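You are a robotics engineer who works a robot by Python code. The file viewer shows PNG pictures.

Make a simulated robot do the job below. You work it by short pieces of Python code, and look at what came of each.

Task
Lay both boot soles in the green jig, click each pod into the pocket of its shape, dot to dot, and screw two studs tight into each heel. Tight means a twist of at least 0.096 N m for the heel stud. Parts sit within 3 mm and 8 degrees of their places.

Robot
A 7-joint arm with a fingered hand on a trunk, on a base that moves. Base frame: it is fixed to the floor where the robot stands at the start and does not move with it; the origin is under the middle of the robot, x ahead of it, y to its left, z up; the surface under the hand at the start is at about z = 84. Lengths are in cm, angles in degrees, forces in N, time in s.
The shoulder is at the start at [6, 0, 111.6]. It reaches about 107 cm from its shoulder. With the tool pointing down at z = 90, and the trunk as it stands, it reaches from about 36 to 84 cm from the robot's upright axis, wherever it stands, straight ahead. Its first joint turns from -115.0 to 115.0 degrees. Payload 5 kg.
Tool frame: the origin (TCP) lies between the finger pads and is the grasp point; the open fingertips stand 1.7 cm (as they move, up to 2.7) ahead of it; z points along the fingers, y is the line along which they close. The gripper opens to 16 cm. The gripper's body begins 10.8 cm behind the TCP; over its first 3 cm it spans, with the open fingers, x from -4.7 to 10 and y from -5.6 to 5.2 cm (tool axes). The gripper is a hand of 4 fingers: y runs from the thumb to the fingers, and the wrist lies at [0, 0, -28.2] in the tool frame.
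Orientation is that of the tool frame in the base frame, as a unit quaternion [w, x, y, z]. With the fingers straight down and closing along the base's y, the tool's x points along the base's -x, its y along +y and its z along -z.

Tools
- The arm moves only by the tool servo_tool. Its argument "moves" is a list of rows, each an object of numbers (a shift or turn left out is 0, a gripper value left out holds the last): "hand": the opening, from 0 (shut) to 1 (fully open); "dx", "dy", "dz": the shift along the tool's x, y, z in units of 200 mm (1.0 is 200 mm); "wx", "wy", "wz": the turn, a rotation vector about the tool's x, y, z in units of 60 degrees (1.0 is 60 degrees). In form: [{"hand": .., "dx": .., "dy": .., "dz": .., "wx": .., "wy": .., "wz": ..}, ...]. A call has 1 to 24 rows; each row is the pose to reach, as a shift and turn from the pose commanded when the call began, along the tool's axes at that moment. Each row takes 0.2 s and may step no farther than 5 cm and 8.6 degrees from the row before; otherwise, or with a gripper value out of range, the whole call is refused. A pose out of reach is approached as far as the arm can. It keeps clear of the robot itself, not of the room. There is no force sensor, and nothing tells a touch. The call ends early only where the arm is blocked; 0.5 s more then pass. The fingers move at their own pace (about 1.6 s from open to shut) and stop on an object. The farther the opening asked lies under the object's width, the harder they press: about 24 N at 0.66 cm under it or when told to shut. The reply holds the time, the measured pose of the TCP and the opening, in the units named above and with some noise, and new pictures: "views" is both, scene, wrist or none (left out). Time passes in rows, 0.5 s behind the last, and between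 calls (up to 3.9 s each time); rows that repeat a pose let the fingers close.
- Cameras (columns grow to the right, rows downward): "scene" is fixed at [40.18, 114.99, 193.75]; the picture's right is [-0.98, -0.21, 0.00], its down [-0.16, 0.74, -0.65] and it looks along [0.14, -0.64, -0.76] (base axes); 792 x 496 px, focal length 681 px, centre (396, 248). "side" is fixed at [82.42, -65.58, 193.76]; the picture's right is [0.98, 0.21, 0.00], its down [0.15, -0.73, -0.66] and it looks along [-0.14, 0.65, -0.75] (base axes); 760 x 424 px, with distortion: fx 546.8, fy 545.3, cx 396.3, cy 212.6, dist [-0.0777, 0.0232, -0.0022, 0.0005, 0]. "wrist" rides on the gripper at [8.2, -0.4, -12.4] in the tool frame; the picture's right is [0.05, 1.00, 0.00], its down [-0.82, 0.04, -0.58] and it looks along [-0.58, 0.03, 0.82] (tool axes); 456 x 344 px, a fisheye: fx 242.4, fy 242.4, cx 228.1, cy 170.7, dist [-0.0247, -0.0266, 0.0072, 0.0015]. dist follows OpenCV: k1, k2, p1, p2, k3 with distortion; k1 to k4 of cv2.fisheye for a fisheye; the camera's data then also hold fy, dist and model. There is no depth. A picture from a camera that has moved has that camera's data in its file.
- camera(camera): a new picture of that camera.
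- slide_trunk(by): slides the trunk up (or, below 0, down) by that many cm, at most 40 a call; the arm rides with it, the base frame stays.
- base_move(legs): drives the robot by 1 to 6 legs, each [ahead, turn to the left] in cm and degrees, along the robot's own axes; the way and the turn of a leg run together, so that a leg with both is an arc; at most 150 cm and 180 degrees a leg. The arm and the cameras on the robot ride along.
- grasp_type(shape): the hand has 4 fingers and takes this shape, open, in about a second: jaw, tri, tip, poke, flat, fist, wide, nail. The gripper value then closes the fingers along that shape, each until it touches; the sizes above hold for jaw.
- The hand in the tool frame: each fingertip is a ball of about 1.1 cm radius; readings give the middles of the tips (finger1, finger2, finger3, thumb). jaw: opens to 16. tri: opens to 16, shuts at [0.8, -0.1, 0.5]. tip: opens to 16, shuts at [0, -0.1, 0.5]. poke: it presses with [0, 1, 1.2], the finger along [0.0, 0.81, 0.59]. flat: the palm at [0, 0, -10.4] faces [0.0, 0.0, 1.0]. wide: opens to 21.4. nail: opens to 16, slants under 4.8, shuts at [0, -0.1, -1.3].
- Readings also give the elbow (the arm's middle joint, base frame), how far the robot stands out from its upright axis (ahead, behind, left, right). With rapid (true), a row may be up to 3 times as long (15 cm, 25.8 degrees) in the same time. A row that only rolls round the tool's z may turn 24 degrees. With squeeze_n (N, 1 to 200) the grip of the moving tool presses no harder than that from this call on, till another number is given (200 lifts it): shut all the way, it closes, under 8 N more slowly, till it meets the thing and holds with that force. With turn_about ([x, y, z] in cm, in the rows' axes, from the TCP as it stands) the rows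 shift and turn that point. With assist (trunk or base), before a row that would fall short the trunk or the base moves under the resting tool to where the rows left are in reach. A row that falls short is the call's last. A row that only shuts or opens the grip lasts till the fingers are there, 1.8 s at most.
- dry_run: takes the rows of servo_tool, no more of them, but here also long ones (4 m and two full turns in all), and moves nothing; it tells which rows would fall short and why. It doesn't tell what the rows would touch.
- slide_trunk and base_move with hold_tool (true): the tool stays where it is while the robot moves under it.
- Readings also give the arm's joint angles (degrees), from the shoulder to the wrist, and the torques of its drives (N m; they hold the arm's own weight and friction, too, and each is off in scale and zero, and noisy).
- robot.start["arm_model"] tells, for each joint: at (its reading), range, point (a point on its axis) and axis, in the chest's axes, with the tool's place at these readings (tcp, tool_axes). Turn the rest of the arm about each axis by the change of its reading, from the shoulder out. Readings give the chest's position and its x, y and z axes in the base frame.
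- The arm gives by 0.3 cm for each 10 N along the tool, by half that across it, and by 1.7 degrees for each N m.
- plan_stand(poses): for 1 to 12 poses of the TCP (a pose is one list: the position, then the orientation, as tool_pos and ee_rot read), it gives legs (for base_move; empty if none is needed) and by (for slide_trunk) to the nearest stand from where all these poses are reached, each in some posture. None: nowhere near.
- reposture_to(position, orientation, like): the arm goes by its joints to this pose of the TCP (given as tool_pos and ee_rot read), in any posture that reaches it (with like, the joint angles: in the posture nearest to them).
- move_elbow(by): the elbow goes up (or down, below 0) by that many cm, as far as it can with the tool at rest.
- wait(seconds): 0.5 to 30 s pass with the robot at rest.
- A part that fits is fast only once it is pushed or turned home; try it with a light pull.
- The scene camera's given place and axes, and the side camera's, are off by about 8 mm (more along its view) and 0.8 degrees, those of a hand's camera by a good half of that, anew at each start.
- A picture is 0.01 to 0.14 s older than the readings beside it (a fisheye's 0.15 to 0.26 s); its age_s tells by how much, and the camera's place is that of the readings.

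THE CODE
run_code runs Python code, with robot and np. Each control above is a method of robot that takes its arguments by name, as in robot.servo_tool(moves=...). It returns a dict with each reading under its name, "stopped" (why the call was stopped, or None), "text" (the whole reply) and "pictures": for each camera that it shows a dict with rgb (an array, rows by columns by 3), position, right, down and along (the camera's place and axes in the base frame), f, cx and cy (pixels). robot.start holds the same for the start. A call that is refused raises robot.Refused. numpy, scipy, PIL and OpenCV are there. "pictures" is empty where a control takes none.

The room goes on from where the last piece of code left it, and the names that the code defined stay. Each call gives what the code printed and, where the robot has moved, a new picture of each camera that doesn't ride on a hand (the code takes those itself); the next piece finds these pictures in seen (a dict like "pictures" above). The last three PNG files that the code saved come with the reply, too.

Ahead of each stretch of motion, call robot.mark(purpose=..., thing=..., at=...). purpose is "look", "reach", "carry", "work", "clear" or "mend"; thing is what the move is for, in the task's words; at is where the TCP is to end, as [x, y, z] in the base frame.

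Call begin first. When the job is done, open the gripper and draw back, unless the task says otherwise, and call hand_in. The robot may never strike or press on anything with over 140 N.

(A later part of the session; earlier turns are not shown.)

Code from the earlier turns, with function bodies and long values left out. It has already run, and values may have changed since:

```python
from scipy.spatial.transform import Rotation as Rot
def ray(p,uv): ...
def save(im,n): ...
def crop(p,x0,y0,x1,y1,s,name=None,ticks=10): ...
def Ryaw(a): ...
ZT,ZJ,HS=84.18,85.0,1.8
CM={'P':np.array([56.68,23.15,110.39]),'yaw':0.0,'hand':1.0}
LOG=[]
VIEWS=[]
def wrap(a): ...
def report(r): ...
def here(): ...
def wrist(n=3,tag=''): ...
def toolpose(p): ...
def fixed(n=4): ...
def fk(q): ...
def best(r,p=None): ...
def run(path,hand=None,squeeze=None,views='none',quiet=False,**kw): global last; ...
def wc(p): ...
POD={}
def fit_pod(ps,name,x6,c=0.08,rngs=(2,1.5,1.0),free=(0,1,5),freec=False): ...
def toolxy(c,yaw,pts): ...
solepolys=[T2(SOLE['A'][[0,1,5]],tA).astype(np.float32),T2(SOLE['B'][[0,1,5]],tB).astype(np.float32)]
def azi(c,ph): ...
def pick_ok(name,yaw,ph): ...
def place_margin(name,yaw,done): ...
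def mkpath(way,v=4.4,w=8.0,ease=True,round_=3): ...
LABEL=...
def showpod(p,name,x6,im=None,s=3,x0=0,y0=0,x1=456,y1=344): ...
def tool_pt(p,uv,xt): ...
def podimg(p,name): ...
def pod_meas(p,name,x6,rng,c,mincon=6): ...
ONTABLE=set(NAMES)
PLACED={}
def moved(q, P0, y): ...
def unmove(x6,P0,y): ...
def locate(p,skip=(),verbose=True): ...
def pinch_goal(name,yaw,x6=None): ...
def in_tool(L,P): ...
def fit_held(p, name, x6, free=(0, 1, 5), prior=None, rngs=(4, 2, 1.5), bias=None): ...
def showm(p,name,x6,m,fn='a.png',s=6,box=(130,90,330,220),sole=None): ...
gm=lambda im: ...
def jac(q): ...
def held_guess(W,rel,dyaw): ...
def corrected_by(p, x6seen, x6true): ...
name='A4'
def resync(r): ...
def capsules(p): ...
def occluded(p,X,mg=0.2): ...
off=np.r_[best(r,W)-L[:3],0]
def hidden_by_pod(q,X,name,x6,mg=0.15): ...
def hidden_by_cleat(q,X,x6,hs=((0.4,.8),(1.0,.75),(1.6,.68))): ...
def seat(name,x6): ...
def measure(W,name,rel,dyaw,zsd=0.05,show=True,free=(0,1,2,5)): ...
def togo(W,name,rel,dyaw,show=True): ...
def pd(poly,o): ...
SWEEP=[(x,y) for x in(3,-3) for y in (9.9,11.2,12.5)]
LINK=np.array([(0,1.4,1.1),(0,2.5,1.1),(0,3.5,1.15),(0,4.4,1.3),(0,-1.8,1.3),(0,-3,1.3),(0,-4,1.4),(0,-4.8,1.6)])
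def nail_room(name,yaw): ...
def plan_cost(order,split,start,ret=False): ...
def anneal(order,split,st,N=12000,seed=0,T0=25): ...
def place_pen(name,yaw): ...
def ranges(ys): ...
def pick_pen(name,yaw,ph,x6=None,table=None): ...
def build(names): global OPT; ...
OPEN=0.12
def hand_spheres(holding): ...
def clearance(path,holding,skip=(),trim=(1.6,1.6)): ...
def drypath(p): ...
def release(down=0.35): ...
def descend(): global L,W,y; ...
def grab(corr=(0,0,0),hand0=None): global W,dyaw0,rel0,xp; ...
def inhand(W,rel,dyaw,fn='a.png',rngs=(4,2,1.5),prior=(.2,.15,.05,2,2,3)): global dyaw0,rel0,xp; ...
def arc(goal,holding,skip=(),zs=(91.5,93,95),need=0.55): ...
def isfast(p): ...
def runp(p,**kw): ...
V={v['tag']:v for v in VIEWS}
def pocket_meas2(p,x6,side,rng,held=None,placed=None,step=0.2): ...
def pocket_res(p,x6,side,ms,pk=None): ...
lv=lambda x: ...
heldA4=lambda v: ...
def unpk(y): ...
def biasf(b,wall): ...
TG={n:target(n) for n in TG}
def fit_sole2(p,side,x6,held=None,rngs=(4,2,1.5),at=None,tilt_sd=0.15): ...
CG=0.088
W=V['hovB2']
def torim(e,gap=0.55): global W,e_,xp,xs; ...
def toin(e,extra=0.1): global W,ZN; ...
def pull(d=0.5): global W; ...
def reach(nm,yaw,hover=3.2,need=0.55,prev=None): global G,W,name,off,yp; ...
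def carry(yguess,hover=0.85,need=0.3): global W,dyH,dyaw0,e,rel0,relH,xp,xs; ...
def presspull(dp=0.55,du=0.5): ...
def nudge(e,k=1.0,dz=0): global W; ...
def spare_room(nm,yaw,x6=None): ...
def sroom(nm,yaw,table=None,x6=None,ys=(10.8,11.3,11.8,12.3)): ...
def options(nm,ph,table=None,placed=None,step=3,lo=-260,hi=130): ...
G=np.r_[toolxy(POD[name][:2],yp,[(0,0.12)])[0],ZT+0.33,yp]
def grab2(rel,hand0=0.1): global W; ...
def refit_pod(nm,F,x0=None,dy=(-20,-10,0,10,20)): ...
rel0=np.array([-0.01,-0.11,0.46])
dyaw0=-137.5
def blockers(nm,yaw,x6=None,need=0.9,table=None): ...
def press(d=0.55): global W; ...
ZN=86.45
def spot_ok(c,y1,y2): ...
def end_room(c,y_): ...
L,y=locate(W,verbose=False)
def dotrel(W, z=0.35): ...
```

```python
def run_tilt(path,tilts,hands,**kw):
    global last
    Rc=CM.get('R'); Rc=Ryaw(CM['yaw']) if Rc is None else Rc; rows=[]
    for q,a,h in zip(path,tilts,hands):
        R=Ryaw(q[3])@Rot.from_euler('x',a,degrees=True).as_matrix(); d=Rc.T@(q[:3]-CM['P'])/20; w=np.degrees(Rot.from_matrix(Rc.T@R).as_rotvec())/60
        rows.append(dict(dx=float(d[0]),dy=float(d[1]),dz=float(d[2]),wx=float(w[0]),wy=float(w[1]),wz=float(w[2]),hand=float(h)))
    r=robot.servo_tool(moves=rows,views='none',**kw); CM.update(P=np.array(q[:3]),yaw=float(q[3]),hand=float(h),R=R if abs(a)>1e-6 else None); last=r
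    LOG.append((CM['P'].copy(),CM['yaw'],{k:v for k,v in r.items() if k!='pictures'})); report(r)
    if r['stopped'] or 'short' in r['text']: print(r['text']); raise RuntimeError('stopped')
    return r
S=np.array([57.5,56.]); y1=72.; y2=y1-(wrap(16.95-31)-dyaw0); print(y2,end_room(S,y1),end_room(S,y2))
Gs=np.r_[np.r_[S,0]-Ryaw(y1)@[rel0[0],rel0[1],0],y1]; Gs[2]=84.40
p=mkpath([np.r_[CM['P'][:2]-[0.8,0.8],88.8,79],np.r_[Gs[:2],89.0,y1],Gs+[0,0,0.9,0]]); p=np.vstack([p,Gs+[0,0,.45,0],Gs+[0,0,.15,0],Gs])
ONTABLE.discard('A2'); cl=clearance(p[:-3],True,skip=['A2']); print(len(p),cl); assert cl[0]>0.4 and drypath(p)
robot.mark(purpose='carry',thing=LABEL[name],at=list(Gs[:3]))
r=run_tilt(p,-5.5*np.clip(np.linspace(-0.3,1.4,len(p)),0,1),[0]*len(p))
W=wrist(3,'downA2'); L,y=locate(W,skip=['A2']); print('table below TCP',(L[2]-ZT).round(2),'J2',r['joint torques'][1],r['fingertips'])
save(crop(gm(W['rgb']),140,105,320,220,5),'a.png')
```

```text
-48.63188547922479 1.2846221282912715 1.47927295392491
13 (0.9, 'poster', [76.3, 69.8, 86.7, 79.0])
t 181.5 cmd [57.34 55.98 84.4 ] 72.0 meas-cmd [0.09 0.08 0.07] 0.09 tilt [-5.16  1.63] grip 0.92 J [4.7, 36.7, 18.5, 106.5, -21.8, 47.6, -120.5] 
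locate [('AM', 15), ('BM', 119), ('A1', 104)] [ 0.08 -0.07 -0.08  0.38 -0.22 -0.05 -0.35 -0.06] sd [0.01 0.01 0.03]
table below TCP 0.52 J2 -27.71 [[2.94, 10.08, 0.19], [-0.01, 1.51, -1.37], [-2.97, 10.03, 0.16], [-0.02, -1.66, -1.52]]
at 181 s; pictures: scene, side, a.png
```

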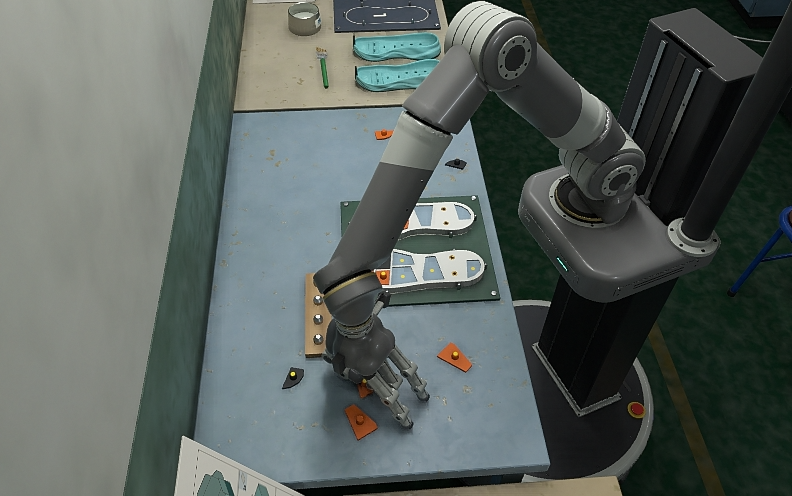

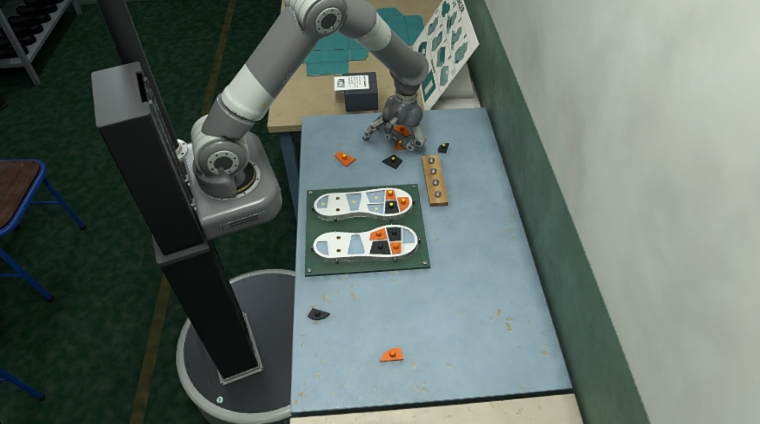

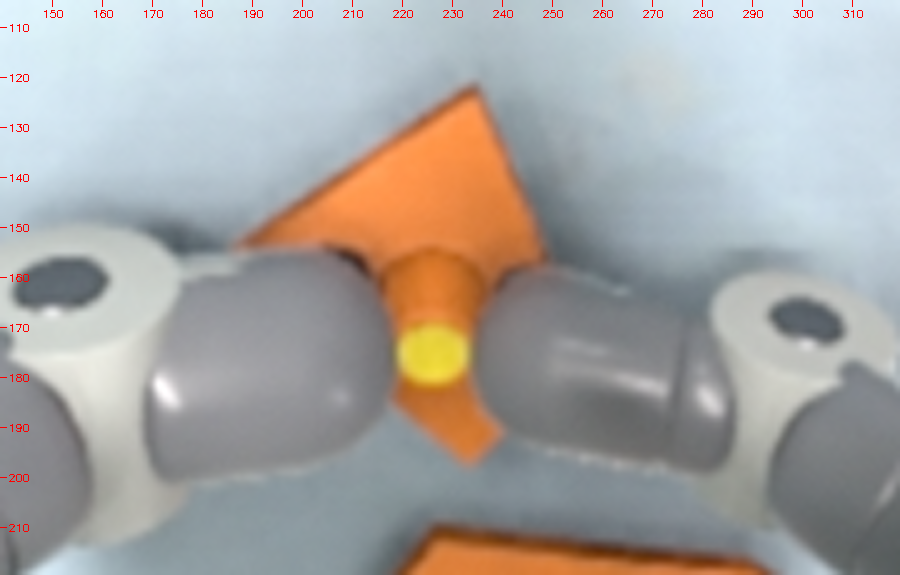

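```python
POD['A2']=np.r_[S,ZT,0,0,wrap(y1+dyaw0)]; ONTABLE.add('A2'); yp=y2
G=np.r_[toolxy(S,yp,[(0,0.12)])[0],ZT+0.33,yp]; h=here()
zt=86.05
p=np.array([h,h+[0,0,0.7,0],np.r_[h[:2],zt-0.15,y1-4]]+[np.r_[h[:2]+(G[:2]-h[:2])*f,zt,y1-4+(yp-y1+4)*f] for f in (0.13,0.33,0.53,0.73,0.9,0.98,1.0)])
print(np.diff(p[:,3]).round(1),clearance(p[2:],False,skip=['A2']))
robot.mark(purpose='reach',thing=LABEL[name],at=list(G[:3]))
r=run_tilt(p[:1],[-5.5],[OPEN])
r=run_tilt(p[1:],[-4,-1.5]+[0]*7,[OPEN]*9,rapid=True)
W=wrist(3,'overA2b'); L,y=locate(W,skip=['A2']); 
x6,inf,m=fit_held(W,'A2',unmove(POD['A2'],toolpose(W)[0],y),prior=[.5,.5,.08,2,2,8],rngs=(7,4,2,1.5)); print(x6.round(2),inf)
POD['A2']=POD['A2']+(x6-unmove(POD['A2'],toolpose(W)[0],y))*[1,1,0,0,0,1]; print(POD['A2'], 'place yaw',wrap(yp+16.95-POD['A2'][5]))
L,y=locate(W); G=np.r_[toolxy(POD['A2'][:2],yp,[(0,0.12)])[0],ZT+0.33,yp]; off=np.r_[best(r,W)-L[:3],0]; print('off',off.round(2),'G-L',(G-L).round(2),'cmd-L',(here()-L).round(2))
save(showpod(W,name,unmove(POD[name],toolpose(W)[0],y),im=crop(gm(W['rgb']),100,60,356,260,3),s=3,x0=100,y0=60),'b.png')
```

```text
[  0.   -4.  -15.2 -23.3 -23.3 -23.3 -19.8  -9.3  -2.3] (1.91, 'A1', [57.5, 56.0, 86.0, -1.5])
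t 182.6 cmd [57.34 55.98 84.4 ] 72.0 meas-cmd [0.07 0.06 0.06] 0.09 tilt [-5.16  1.63] grip 1.81 J [4.7, 36.6, 18.5, 106.6, -21.8, 47.5, -120.5] 
t 184.7 cmd [57.59 56.08 86.05] -48.6 meas-cmd [ 0.03 -0.02 -0.03] -0.29 tilt [-0.01  0.26] grip 1.91 J [-22.0, 33.0, -11.7, 108.2, -1.8, 46.1, -12.8] 
locate [('AM', 105), ('BM', 132)] [-0.05  0.2  -0.18 -0.1   0.31  0.12  0.28 -0.  ] sd [0.03 0.02 0.06]
[ 57.39  55.77  84.04   0.32  -0.06 -64.53] {'n': 83, 'edges': [16, 23, 11, 33], 'res': 0.14, 'b': 0.13, 'sd': [0.01, 0.02, 0.51]}
[ 57.33  55.97  83.87   0.     0.   -64.41] place yaw 32.725957894481326
locate [('AM', 106), ('BM', 132), ('A2', 83)] [-0.05  0.21 -0.17 -0.15  0.28  0.12  0.22 -0.  ] sd [0.02 0.01 0.04]
off [ 0.1  -0.13  0.12  0.  ] G-L [-0.06 -0.11 -1.73  0.16] cmd-L [ 0.12 -0.09  0.12  0.16]
at 185 s; pictures: scene, side, b.png
```

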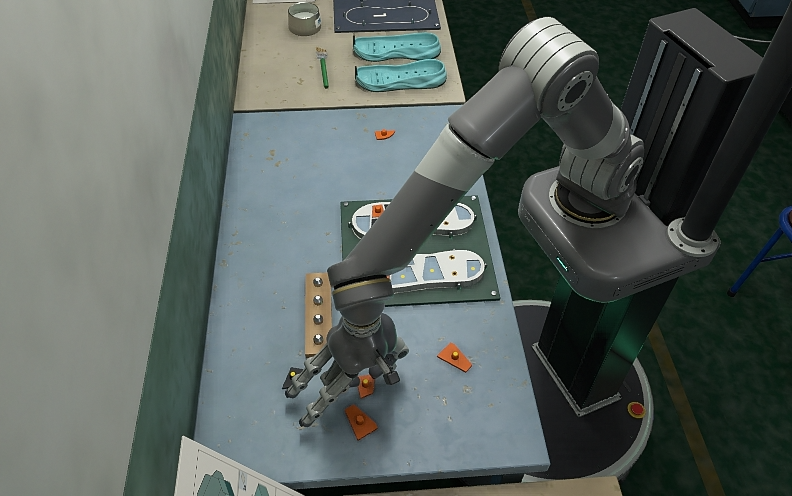

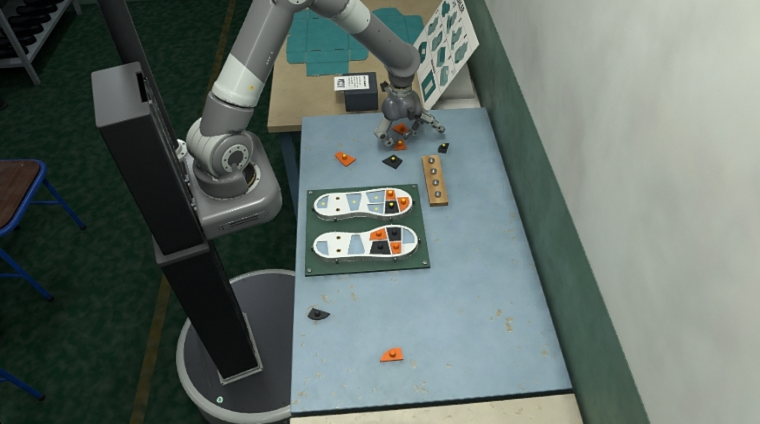

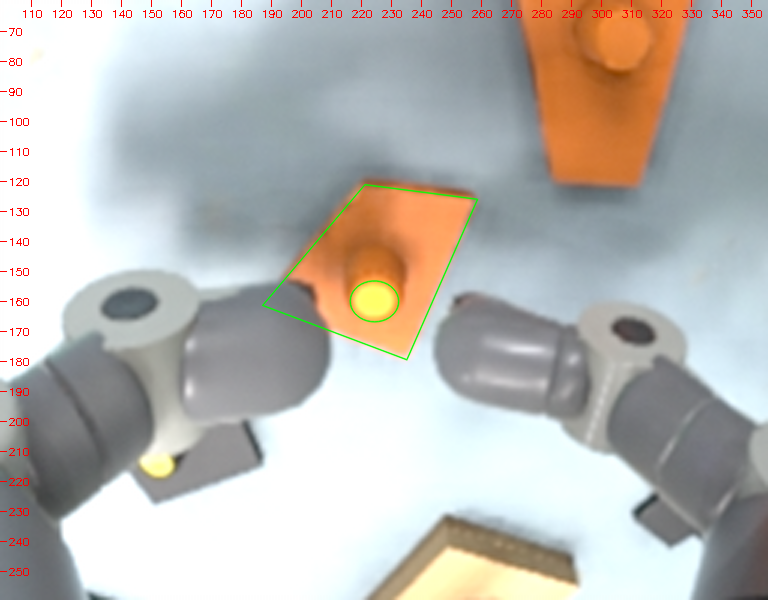

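```python
off[2]=0.03; print(sroom('A2',yp,ys=(10,11,12,12.5))); rel=descend(); print(dotrel(W,rel[2]))
```

```text
(3.11, 'AH')
t 185.6 cmd [57.52 55.92 84.23] -48.6 meas-cmd [-0.07  0.13  0.  ] 0.11 tilt [-0.16  0.2 ] grip 1.91 J [-22.8, 34.8, -12.7, 108.6, 0.7, 44.0, -13.9] 
locate [('AM', 83), ('BM', 132), ('A2', 58), ('A1', 26)] [-0.07  0.01 -0.1   0.1   0.64 -1.15  0.25 -0.48] sd [0.01 0.01 0.02]
pod in tool [ 0.06 -0.04  0.42] tips [0.01, 1.98, -1.18] [0.01, -2.24, -1.45] J2 -26.5
(array([ 0.16, -0.02,  0.42]), array([227.93, 173.07]))
at 186 s; pictures: scene, side, a.png
```

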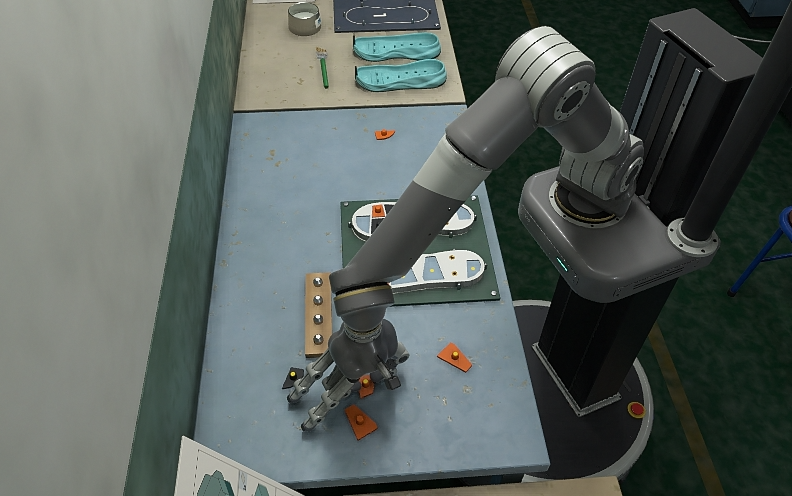

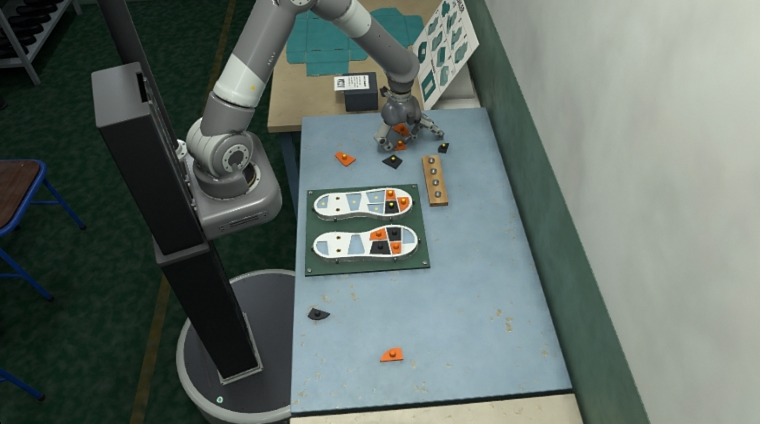

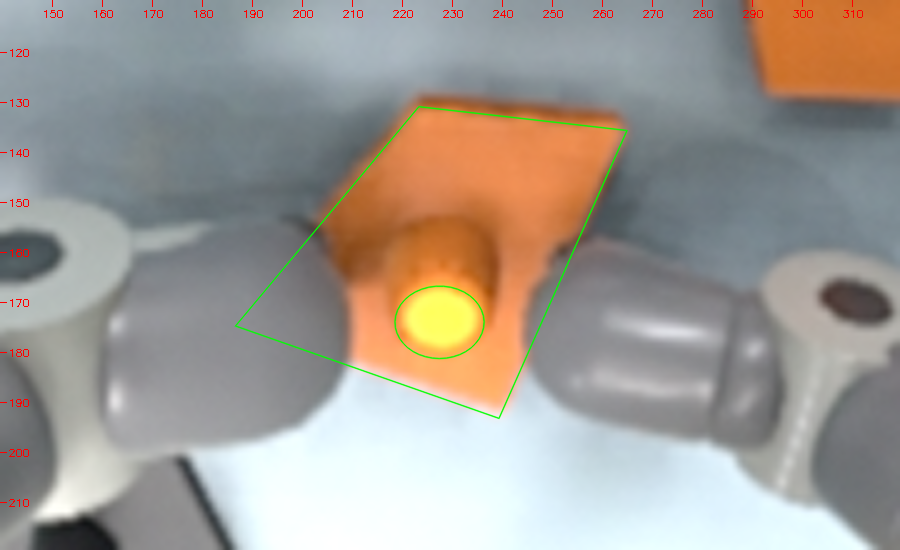

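```python
L[3]=yp; grab2(np.array([0.11,-0.03,0.42]))
```

```text
t 187.8 cmd [57.52 56.07 86.73] -48.6 meas-cmd [-0.08  0.1   0.08] 0.11 tilt [-0.01  0.26] grip 0.75 J [-23.5, 32.1, -13.3, 108.3, -1.3, 47.3, -13.9] 
[[2.97, 10.22, 0.08], [-0.04, 1.46, -1.21], [-2.96, 10.22, 0.1], [-0.06, -1.69, -1.4]]
  free fit [-0.17 -0.09  0.57] [-0.1 -0.8  1.5] 0.14 [0.09, 0.08, 0.19, 3.04, 1.18, 1.44]
  in hand [-0.1  -0.09  0.45] -13.86 {'n': 45, 'edges': [16, 13, 8, 8], 'res': 0.16, 'b': 0.11, 'sd': [0.03, 0.03, 0.05, 0.87]} grip 0.75
at 188 s; pictures: scene, side, a.png
```

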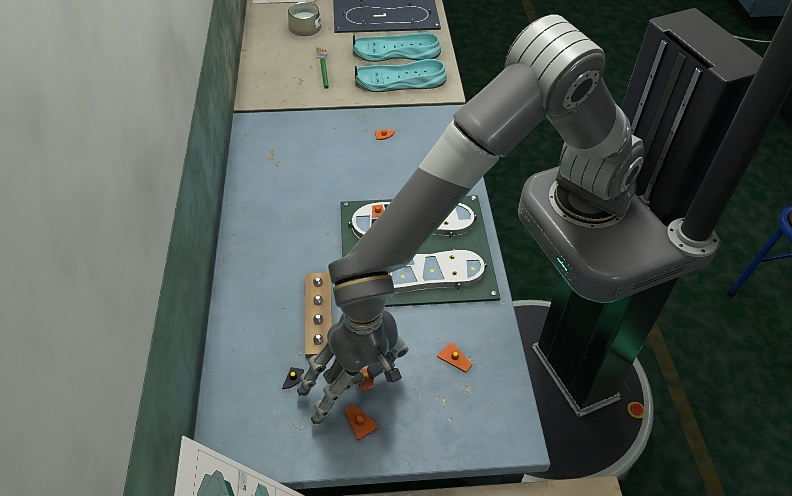

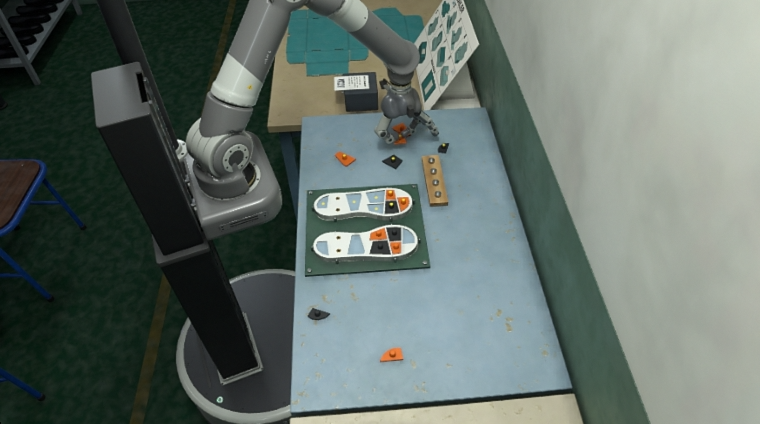

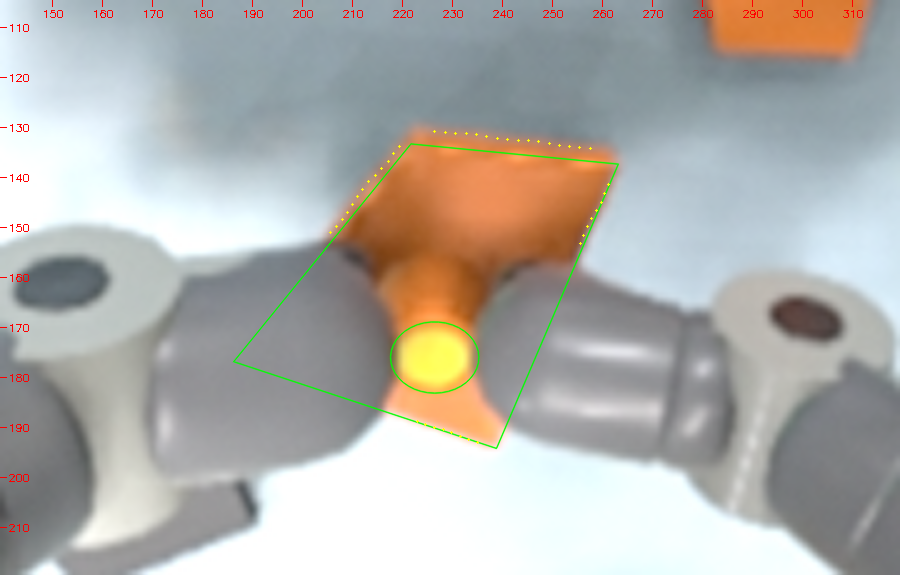

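```python
carry(31,hover=0.95); print(last['fingertips'])
F=fixed(4)
for nm in ('A1','BM','AM','AH'):
    o=fit_pod(list(F),nm,POD[nm],c=CG,rngs=(2,1.5,1.0)); print(nm,(o[0]-POD[nm]).round(2),o[2:])
```

```text
place yaw 30.8 (0, {'A1': np.float64(-0.6258376307946001)})
path rows 14 clearance (1.01, 'A4', [56.9, 27.8, 87.5, 30.8])
t 191.1 cmd [56.88 27.83 87.49] 30.8 meas-cmd [-0.01 -0.11  0.11] -0.18 tilt [-0.03  0.11] grip 0.71 J [11.8, 13.6, -7.0, 137.6, -5.2, 33.5, -114.5] 
  free fit [ 0.07 -0.19  0.14] [-3.7  0.5 -2.4] 0.25 [0.1, 0.09, 0.21, 4.41, 1.19, 2.05]
  in hand [-0.13 -0.12  0.44] -14.17 {'n': 43, 'edges': [16, 12, 8, 7], 'res': 0.25, 'b': 0.94, 'sd': [0.03, 0.02, 0.05, 0.66]} grip 0.71
  change [-0.03 -0.03 -0.02] -0.32
sole {'n': 231, 'res': 0.16, 'b': 0.07} TO GO [-0.07 -0.06 -0.96 -0.48] (tool x,y [ 0.09 -0.02] ) track [-0.02 -0.12  0.13] J2,J4 -15.95 -5.72
[[3.0, 9.95, 0.16], [0.0, 1.3, -1.18], [-2.98, 10.11, 0.16], [-0.06, -1.69, -1.4]]
A1 [0.   0.   0.   0.   0.   0.11] (np.float64(0.31), 137)
BM [-0.01  0.01  0.    0.    0.    0.06] (np.float64(0.17), 163)
AM [ 0.41 -0.21  0.    0.    0.   -3.63] (np.float64(0.17), 163)
AH [-0.    0.    0.    0.    0.    0.03] (np.float64(0.19), 102)
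at 191 s; pictures: scene, side, b.png, a.png
```

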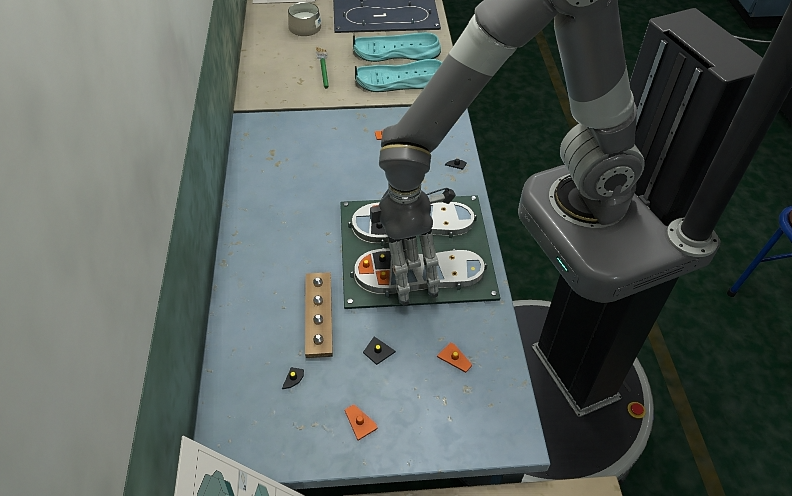

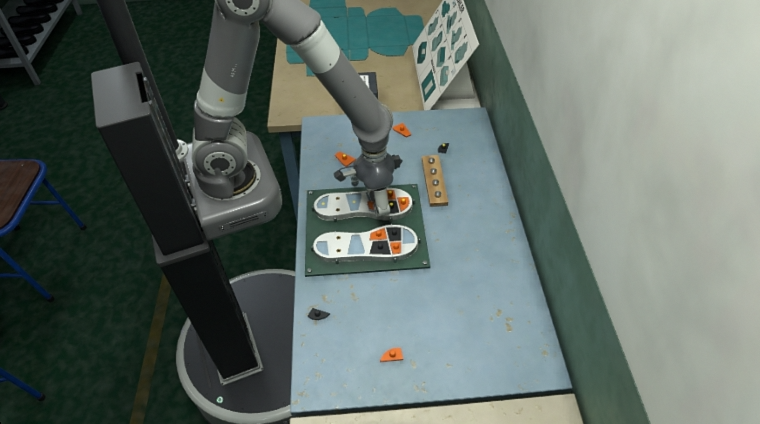

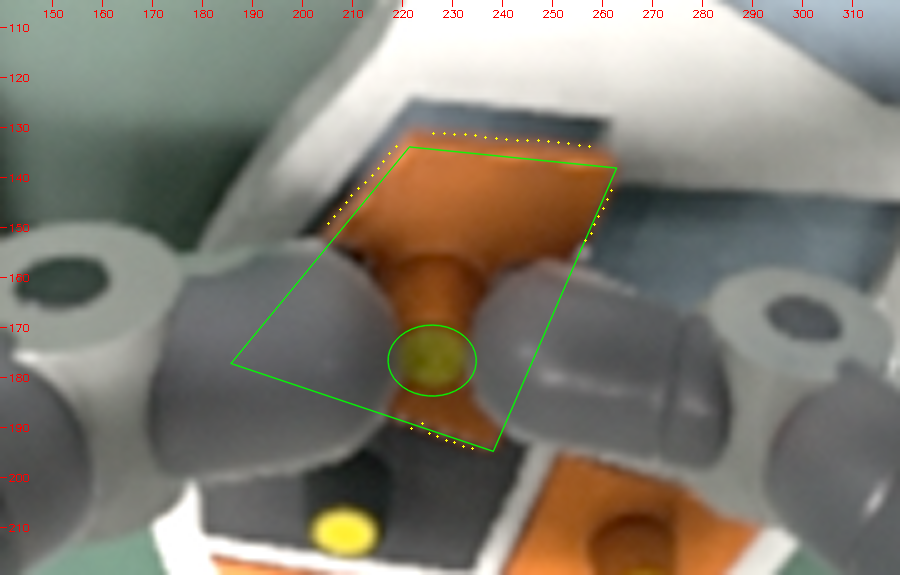

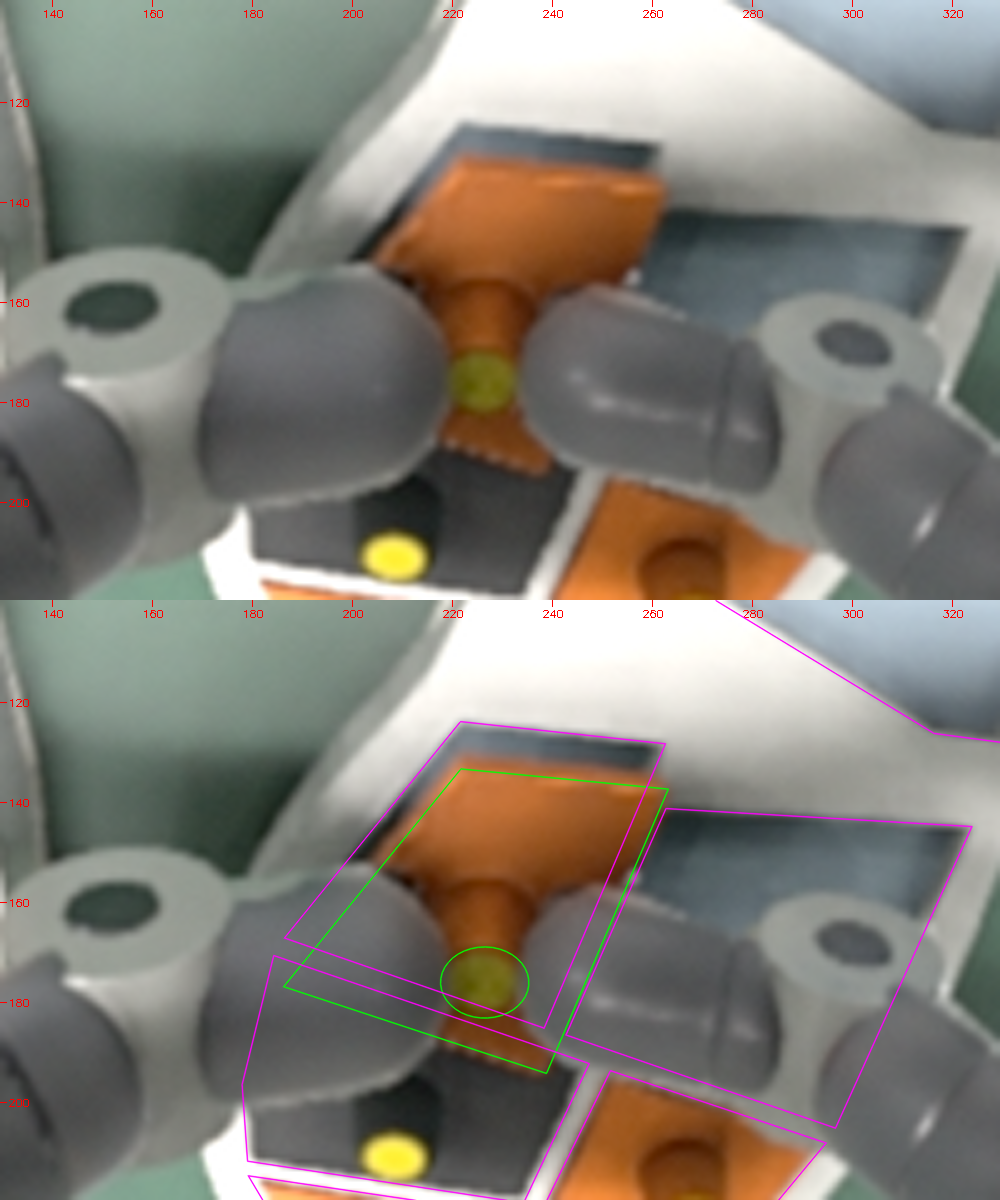

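```python
POD['AM']=refit_pod('AM',F,dy=(-4,0))[0]; print(POD['AM'])
rel0=np.array([-0.11,-0.10,0.46]); dyaw0=-14.0; e,xp,xs=togo(W,name,rel0,dyaw0,show=False); e,xp,xs=torim(e,gap=0.64)
```

```text
[  42.72   46.74   83.87    0.      0.   -121.46]
sole {'n': 231, 'res': 0.16, 'b': 0.07} TO GO [-0.08 -0.06 -0.96 -0.34] (tool x,y [ 0.11 -0.01] ) track [-0.02 -0.12  0.13] J2,J4 -15.95 -5.72
t 191.9 cmd [56.79 27.77 87.17] 30.4 meas-cmd [-0.06 -0.14 -0.03] 0.17 tilt [-0.03  0.11] grip 0.71 J [11.9, 14.1, -6.9, 137.8, -4.8, 32.7, -114.4] 
sole {'n': 234, 'res': 0.16, 'b': 0.08} TO GO [ 0.05 -0.04 -0.63 -0.31] (tool x,y [-0.02 -0.06] ) track [-0.03 -0.07  0.03] J2,J4 -16.79 -6.53
at 192 s; pictures: scene, side, a.png
```

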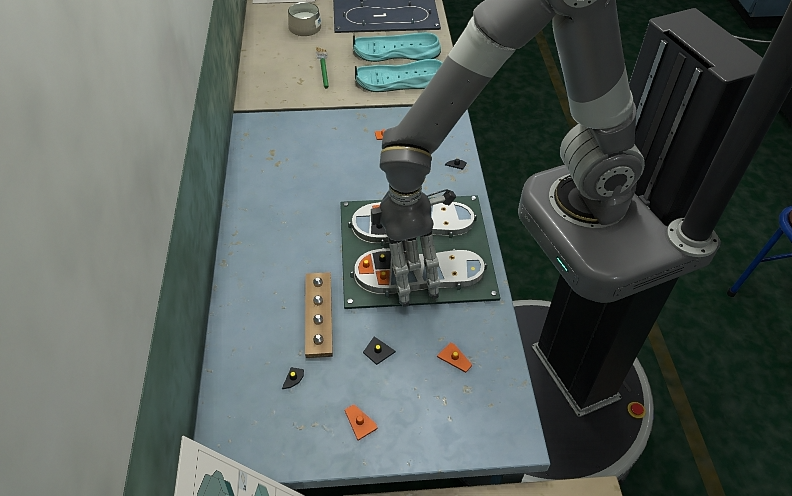

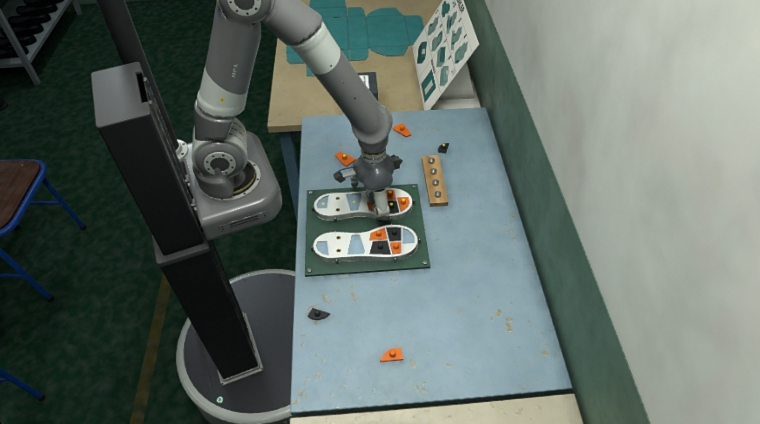

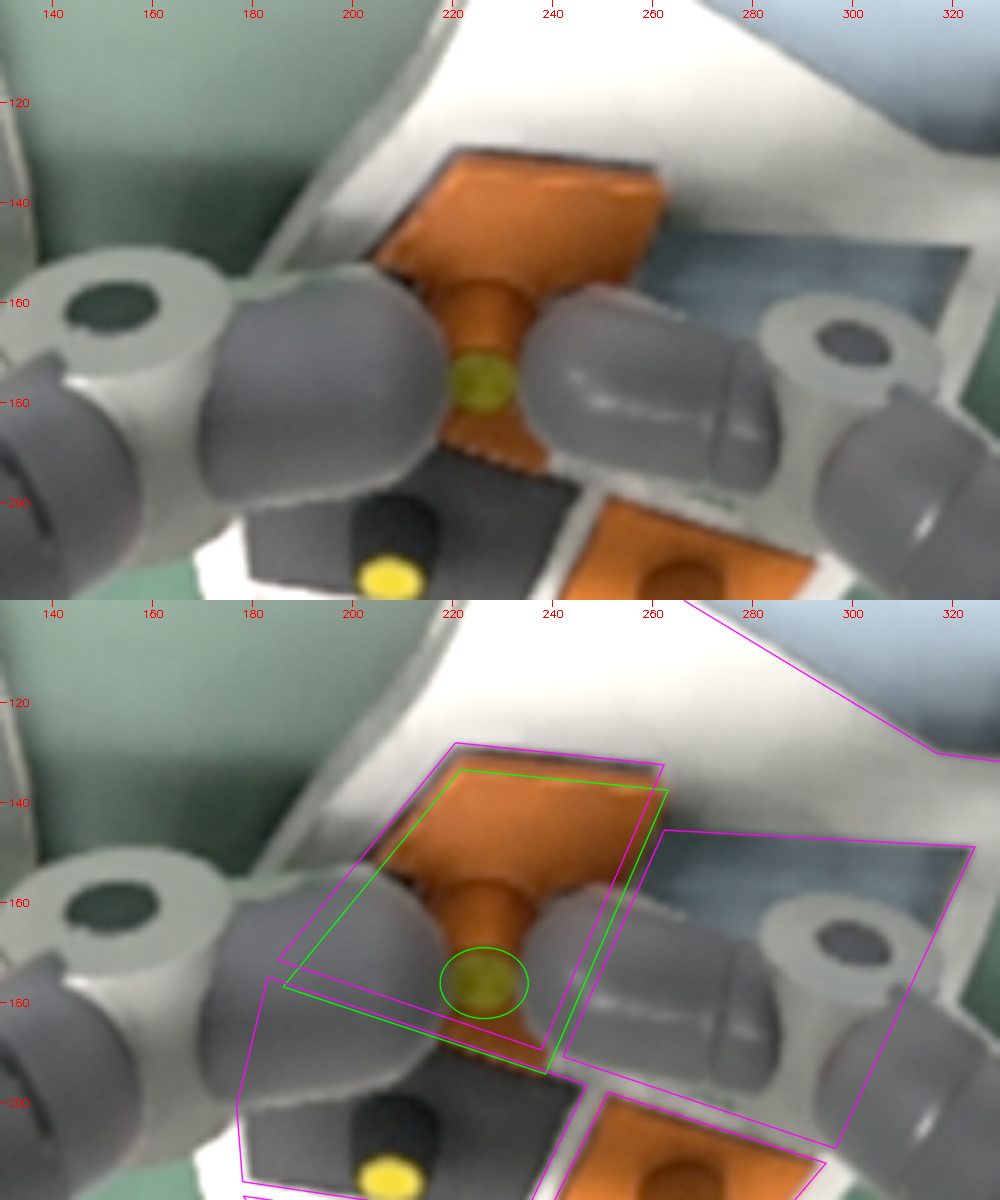

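```python
e,xp,xs=toin(e,0.08)
```

```text
t 192.7 cmd [56.84 27.73 86.47] 30.2 meas-cmd [-0.04 -0.02  0.16] -0.2 tilt [-0.11 -0.03] grip 0.77 J [12.1, 15.1, -6.8, 137.7, -4.2, 31.6, -114.0] 
sole {'n': 243, 'res': 0.17, 'b': 0.06} TO GO [-0.08 -0.06 -0.2   0.24] (tool x,y [ 0.09 -0.01] ) track [-0.   -0.01  0.2 ] J2,J4 -16.05 -6.07
at 193 s; pictures: scene, side, a.png
```

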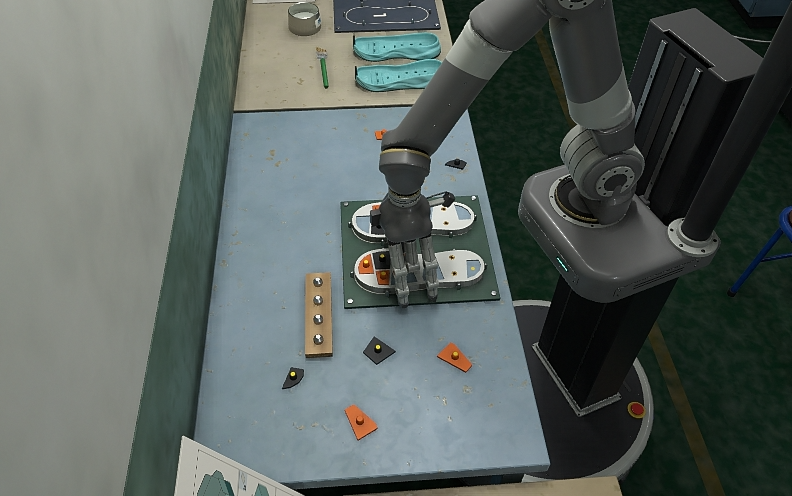

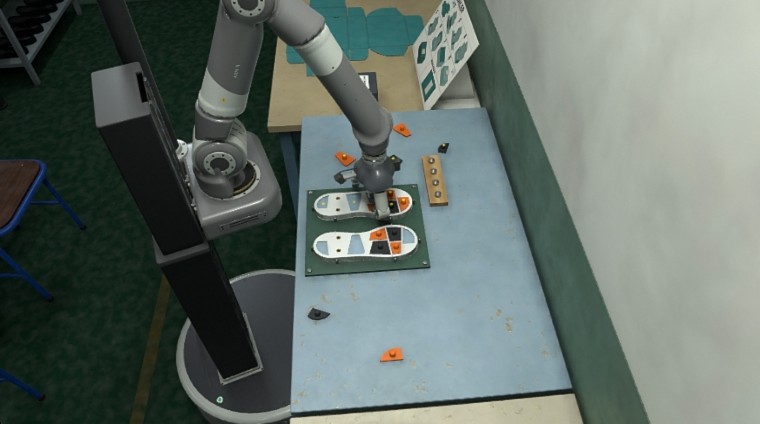

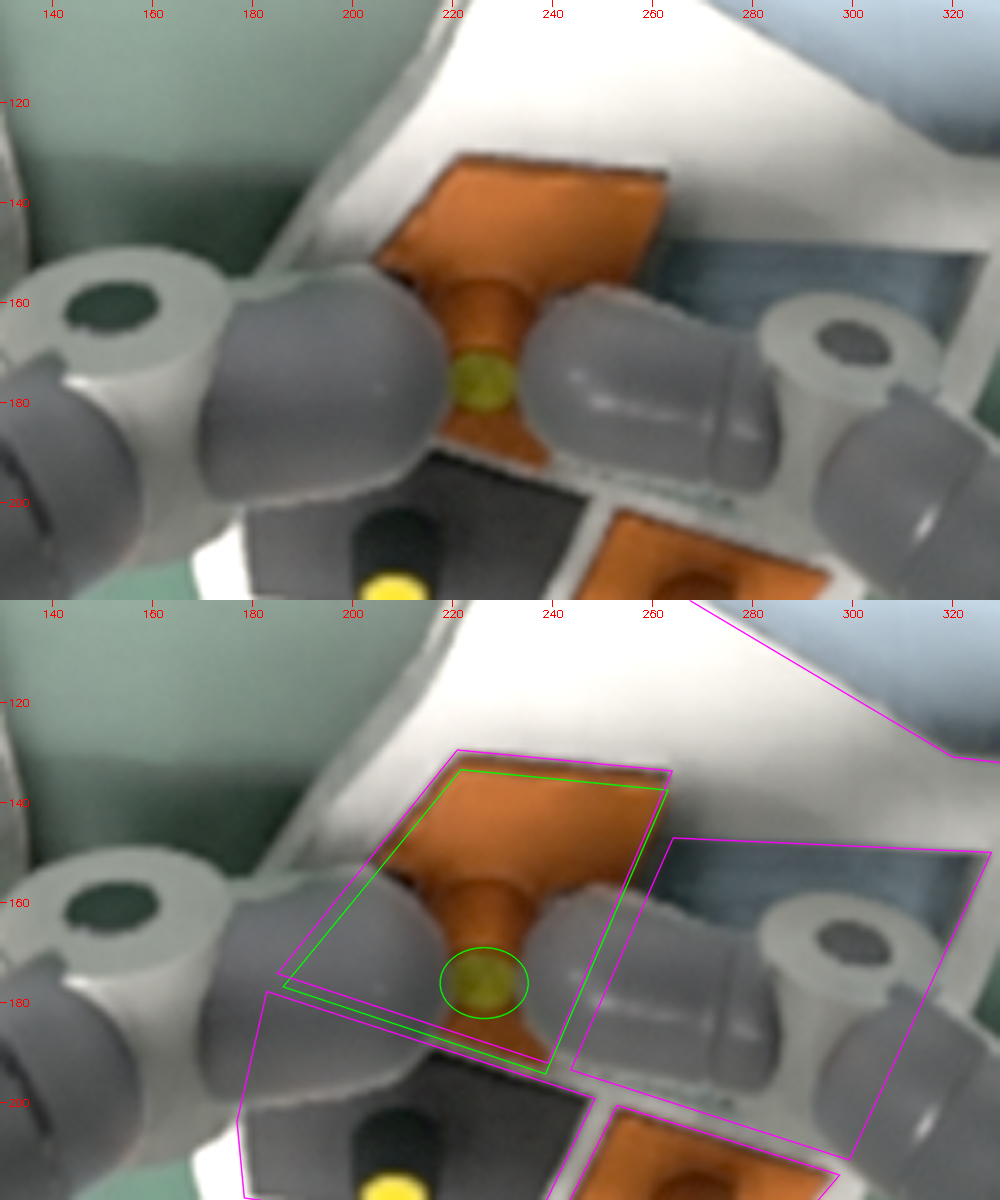

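```python
def press(d=0.55,lat=(0,0)):
    global W
    robot.mark(purpose='work',thing=LABEL[name],at=list(np.r_[CM['P'][:2],ZN]))
    h=here(); t=h.copy(); t[2]=ZN-d; n=max(2,int(np.ceil((h[2]-t[2])/0.28))); r=run([h+(t-h)*k/n+np.r_[lat,0,0] for k in range(1,n+1)]); W=wrist(2,'press'+name); return togo(W,name,rel0,dyaw0,show=False)
def presspull(dp=0.55,du=0.5,lat=(0,0)):
    ep,_,xs1=press(dp,lat); 
    if ep[2]<-0.12: togo(W,name,rel0,dyaw0); print('NOT HOME'); return
    e2,xp2,xs2=pull(du); print('sole at pocket moved by',(seat(name,xs2)-seat(name,xs1))[:3].round(2))
ZN=86.42; presspull(0.58,0.52,(-0.06,-0.04))
```

```text
t 193.6 cmd [56.78 27.69 85.84] 30.2 meas-cmd [ 0.13 -0.07  0.65] -0.09 tilt [0.22 0.06] grip 0.94 J [12.1, 15.3, -6.7, 137.9, -4.0, 30.9, -113.9] 
sole {'n': 263, 'res': 0.16, 'b': 0.08} TO GO [-0.04 -0.04  0.12  0.25] (tool x,y [ 0.05 -0.01] ) track [ 0.1  -0.02  0.65] J2,J4 -12.13 -3.3
t 194.5 cmd [56.78 27.69 86.94] 30.2 meas-cmd [-0.09  0.02  0.01] -0.09 tilt [-0.03  0.11] grip 0.66 J [12.0, 14.4, -6.8, 137.9, -4.6, 32.2, -113.9] 
sole {'n': 246, 'res': 0.16, 'b': 0.07} TO GO [-0.02 -0.01 -0.29  0.24] (tool x,y [0.02 0.  ] ) track [-0.08  0.    0.03] J2,J4 -17.5 -6.57
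sole at pocket moved by [-0.21  0.03  0.06]
at 195 s; pictures: scene, side, a.png
```

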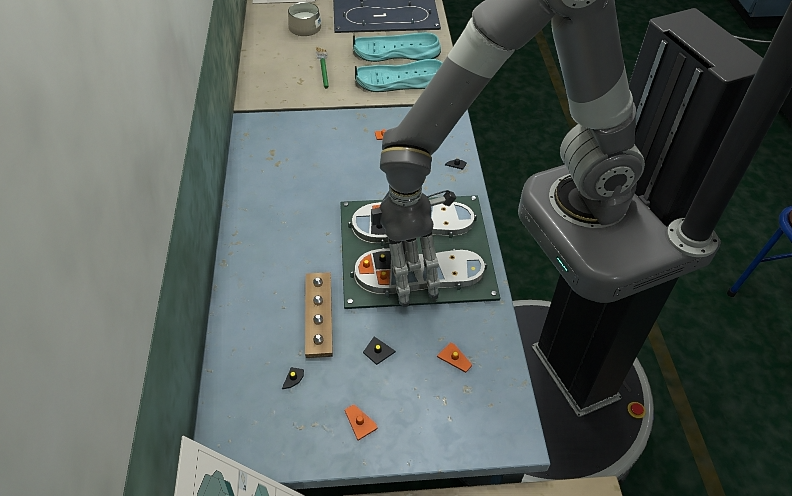

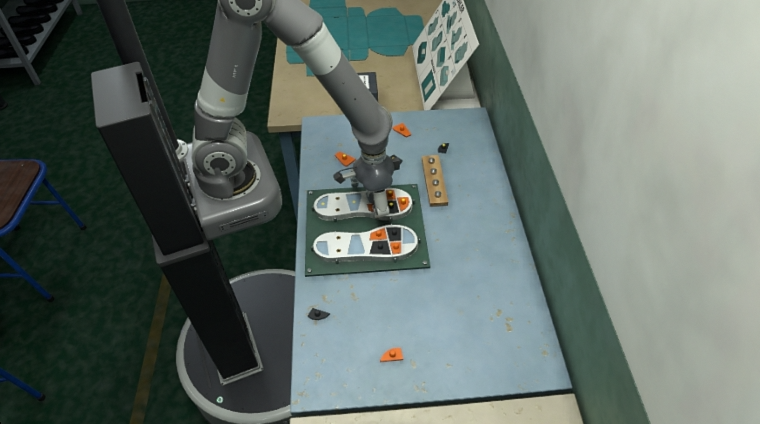

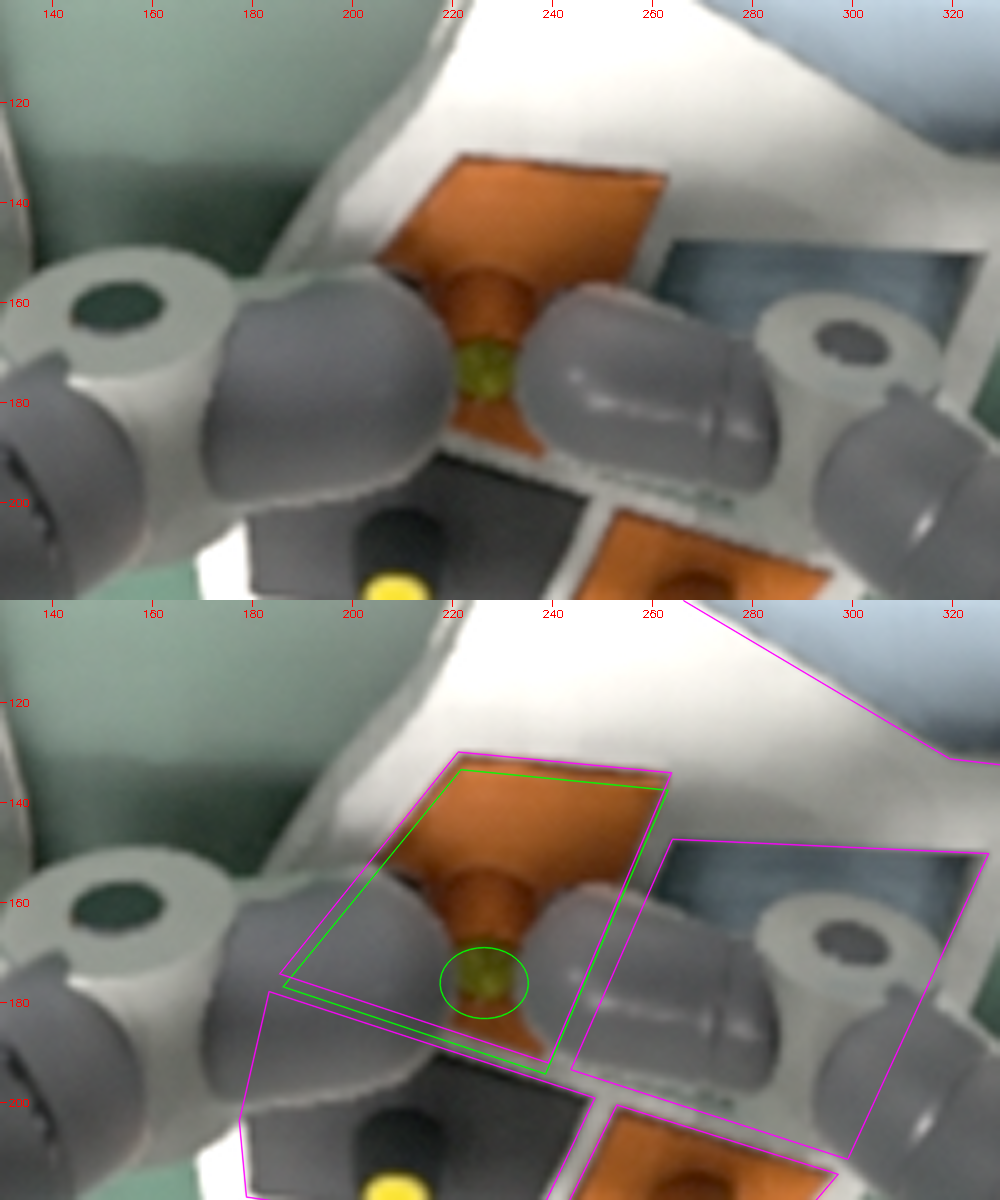

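```python
PLACED[name]=True
def listopts(names,phs=(0,1)):
  for nm in names:
    for ph in phs:
        az,rr=azi(TG[nm][:2],ph); rows=[]
        if rr<30: continue
        for y_ in range(-270,130,2):
            pk=pick_pen(nm,y_,ph)
            if pk is None: continue
            yq=wrap(y_+TG[nm][3]-POD[nm][5]); pl=place_pen(nm,yq)
            if pl is None or pl[0]>=100: continue
            if any(v<0.25 for k,v in pl[1].items() if k in PLACED): continue
            yqs=[q for q in(yq,yq-360) if -250<=q-az<=58]
            if not yqs: continue
            rows.append((y_,round(yqs[0]),round(float(pk[0])+pl[0]),tuple(sorted(pk[1]|blockers(nm,y_))),tuple(sorted(k for k,v in pl[1].items() if v<0.25))))
        grp_=[]
        for r_ in rows:
            if grp_ and grp_[-1][2]==r_[3:] and r_[0]-grp_[-1][1][0]<=2: grp_[-1][1]=r_; grp_[-1][3].append(r_[2])
            else: grp_.append([r_,r_,r_[3:],[r_[2]]])
        print(nm,'ph',ph,'r',round(rr),'az pick',round(azi(POD[nm][:2],ph)[0])); 
        for a,b,k,pp in grp_: print('   pick',a[0],b[0],'place',a[1],b[1],'pen',min(pp),'after',k[0],'before',k[1])
listopts(sorted(ONTABLE))
for y_ in range(86,112,2):
    q=y_+wrap(TG['A1'][3]-POD['A1'][5]); cc=TG['A1'][:2]; sw=toolxy(cc,q,SWEEP); lk=toolxy(cc,q,LINK[:,:2])
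    print(y_,round(q),sroom('A1',y_,ys=(10.2,11,11.8,12.5)),'sole',round(min(pd(p,o) for p in solepolys for o in sw),1),{m:round(float(np.min(np.linalg.norm(lk-TG[m][:2],axis=1)-LINK[:,2])-0.55),2) for m in('A3','A2','A4','AM')},'nail',round(nail_room('A1',y_),2))
```

```text
A1 ph 0 r 36 az pick 43
   pick 92 98 place -39 -33 pen 0 after ('AM',) before ()
   pick 100 100 place -31 -31 pen 0 after () before ()
   pick 102 102 place -29 -29 pen 0 after ('AM',) before ()
A1 ph 1 r 48 az pick 42
   pick 92 92 place -39 -39 pen 0 after ('AM',) before ()
AH ph 1 r 33 az pick 40
   pick 18 46 place 33 61 pen 0 after () before ()
   pick 54 60 place 69 75 pen 6 after ('BM',) before ()
AM ph 1 r 42 az pick 52
   pick -120 -108 place 18 30 pen 0 after () before ()
   pick -106 -86 place 32 52 pen 0 after ('A1',) before ()
   pick -84 -80 place 54 58 pen 0 after () before ()
   pick -78 -76 place 60 62 pen 0 after ('A1',) before ()
BH ph 1 r 34 az pick -23
   pick -256 -240 place 44 60 pen 0 after () before ()
   pick -162 -154 place -222 -214 pen 6 after () before ()
   pick -148 -58 place -208 -118 pen 0 after () before ()
BM ph 0 r 32 az pick 54
   pick 26 88 place -185 -123 pen 0 after () before ()
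BM ph 1 r 42 az pick 51
   pick 26 88 place -185 -123 pen 0 after () before ()
BT ph 0 r 44 az pick -32
   pick -84 -36 place -181 -133 pen 0 after () before ()
BT ph 1 r 55 az pick -21
   pick -84 -36 place -181 -133 pen 0 after () before ()
86 -45 (-1.09, 'AM') sole 2.1 {'A3': -0.1, 'A2': 1.75, 'A4': 3.9, 'AM': -0.08} nail 2.2
88 -43 (-0.8, 'AM') sole 2.3 {'A3': 0.02, 'A2': 1.69, 'A4': 3.95, 'AM': 0.06} nail 2.2
90 -41 (-0.5, 'AM') sole 2.5 {'A3': 0.14, 'A2': 1.62, 'A4': 4.0, 'AM': 0.22} nail 2.2
92 -39 (-0.18, 'AM') sole 2.7 {'A3': 0.27, 'A2': 1.54, 'A4': 4.05, 'AM': 0.37} nail 2.2
94 -37 (0.14, 'AM') sole 2.8 {'A3': 0.39, 'A2': 1.44, 'A4': 4.1, 'AM': 0.53} nail 2.2
96 -35 (0.48, 'AM') sole 3.0 {'A3': 0.51, 'A2': 1.33, 'A4': 4.15, 'AM': 0.69} nail 2.2
98 -33 (0.82, 'AM') sole 3.2 {'A3': 0.63, 'A2': 1.23, 'A4': 4.19, 'AM': 0.86} nail 2.2
100 -31 (1.18, 'AM') sole 3.4 {'A3': 0.75, 'A2': 1.12, 'A4': 4.15, 'AM': 1.02} nail 2.2
102 -29 (0.86, 'AM') sole 3.6 {'A3': 0.87, 'A2': 1.02, 'A4': 4.09, 'AM': 1.19} nail 2.2
104 -27 (0.44, 'AM') sole 3.7 {'A3': 0.99, 'A2': 0.91, 'A4': 4.03, 'AM': 1.36} nail 2.2
106 -25 (0.02, 'AM') sole 3.9 {'A3': 1.09, 'A2': 0.81, 'A4': 3.97, 'AM': 1.52} nail 2.2
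108 -23 (-0.39, 'AM') sole 4.1 {'A3': 1.18, 'A2': 0.68, 'A4': 3.91, 'AM': 1.69} nail 2.2
110 -21 (-0.79, 'AM') sole 4.3 {'A3': 1.26, 'A2': 0.55, 'A4': 3.85, 'AM': 1.86} nail 2.2
at 195 s; pictures: none, as the robot has not moved
```

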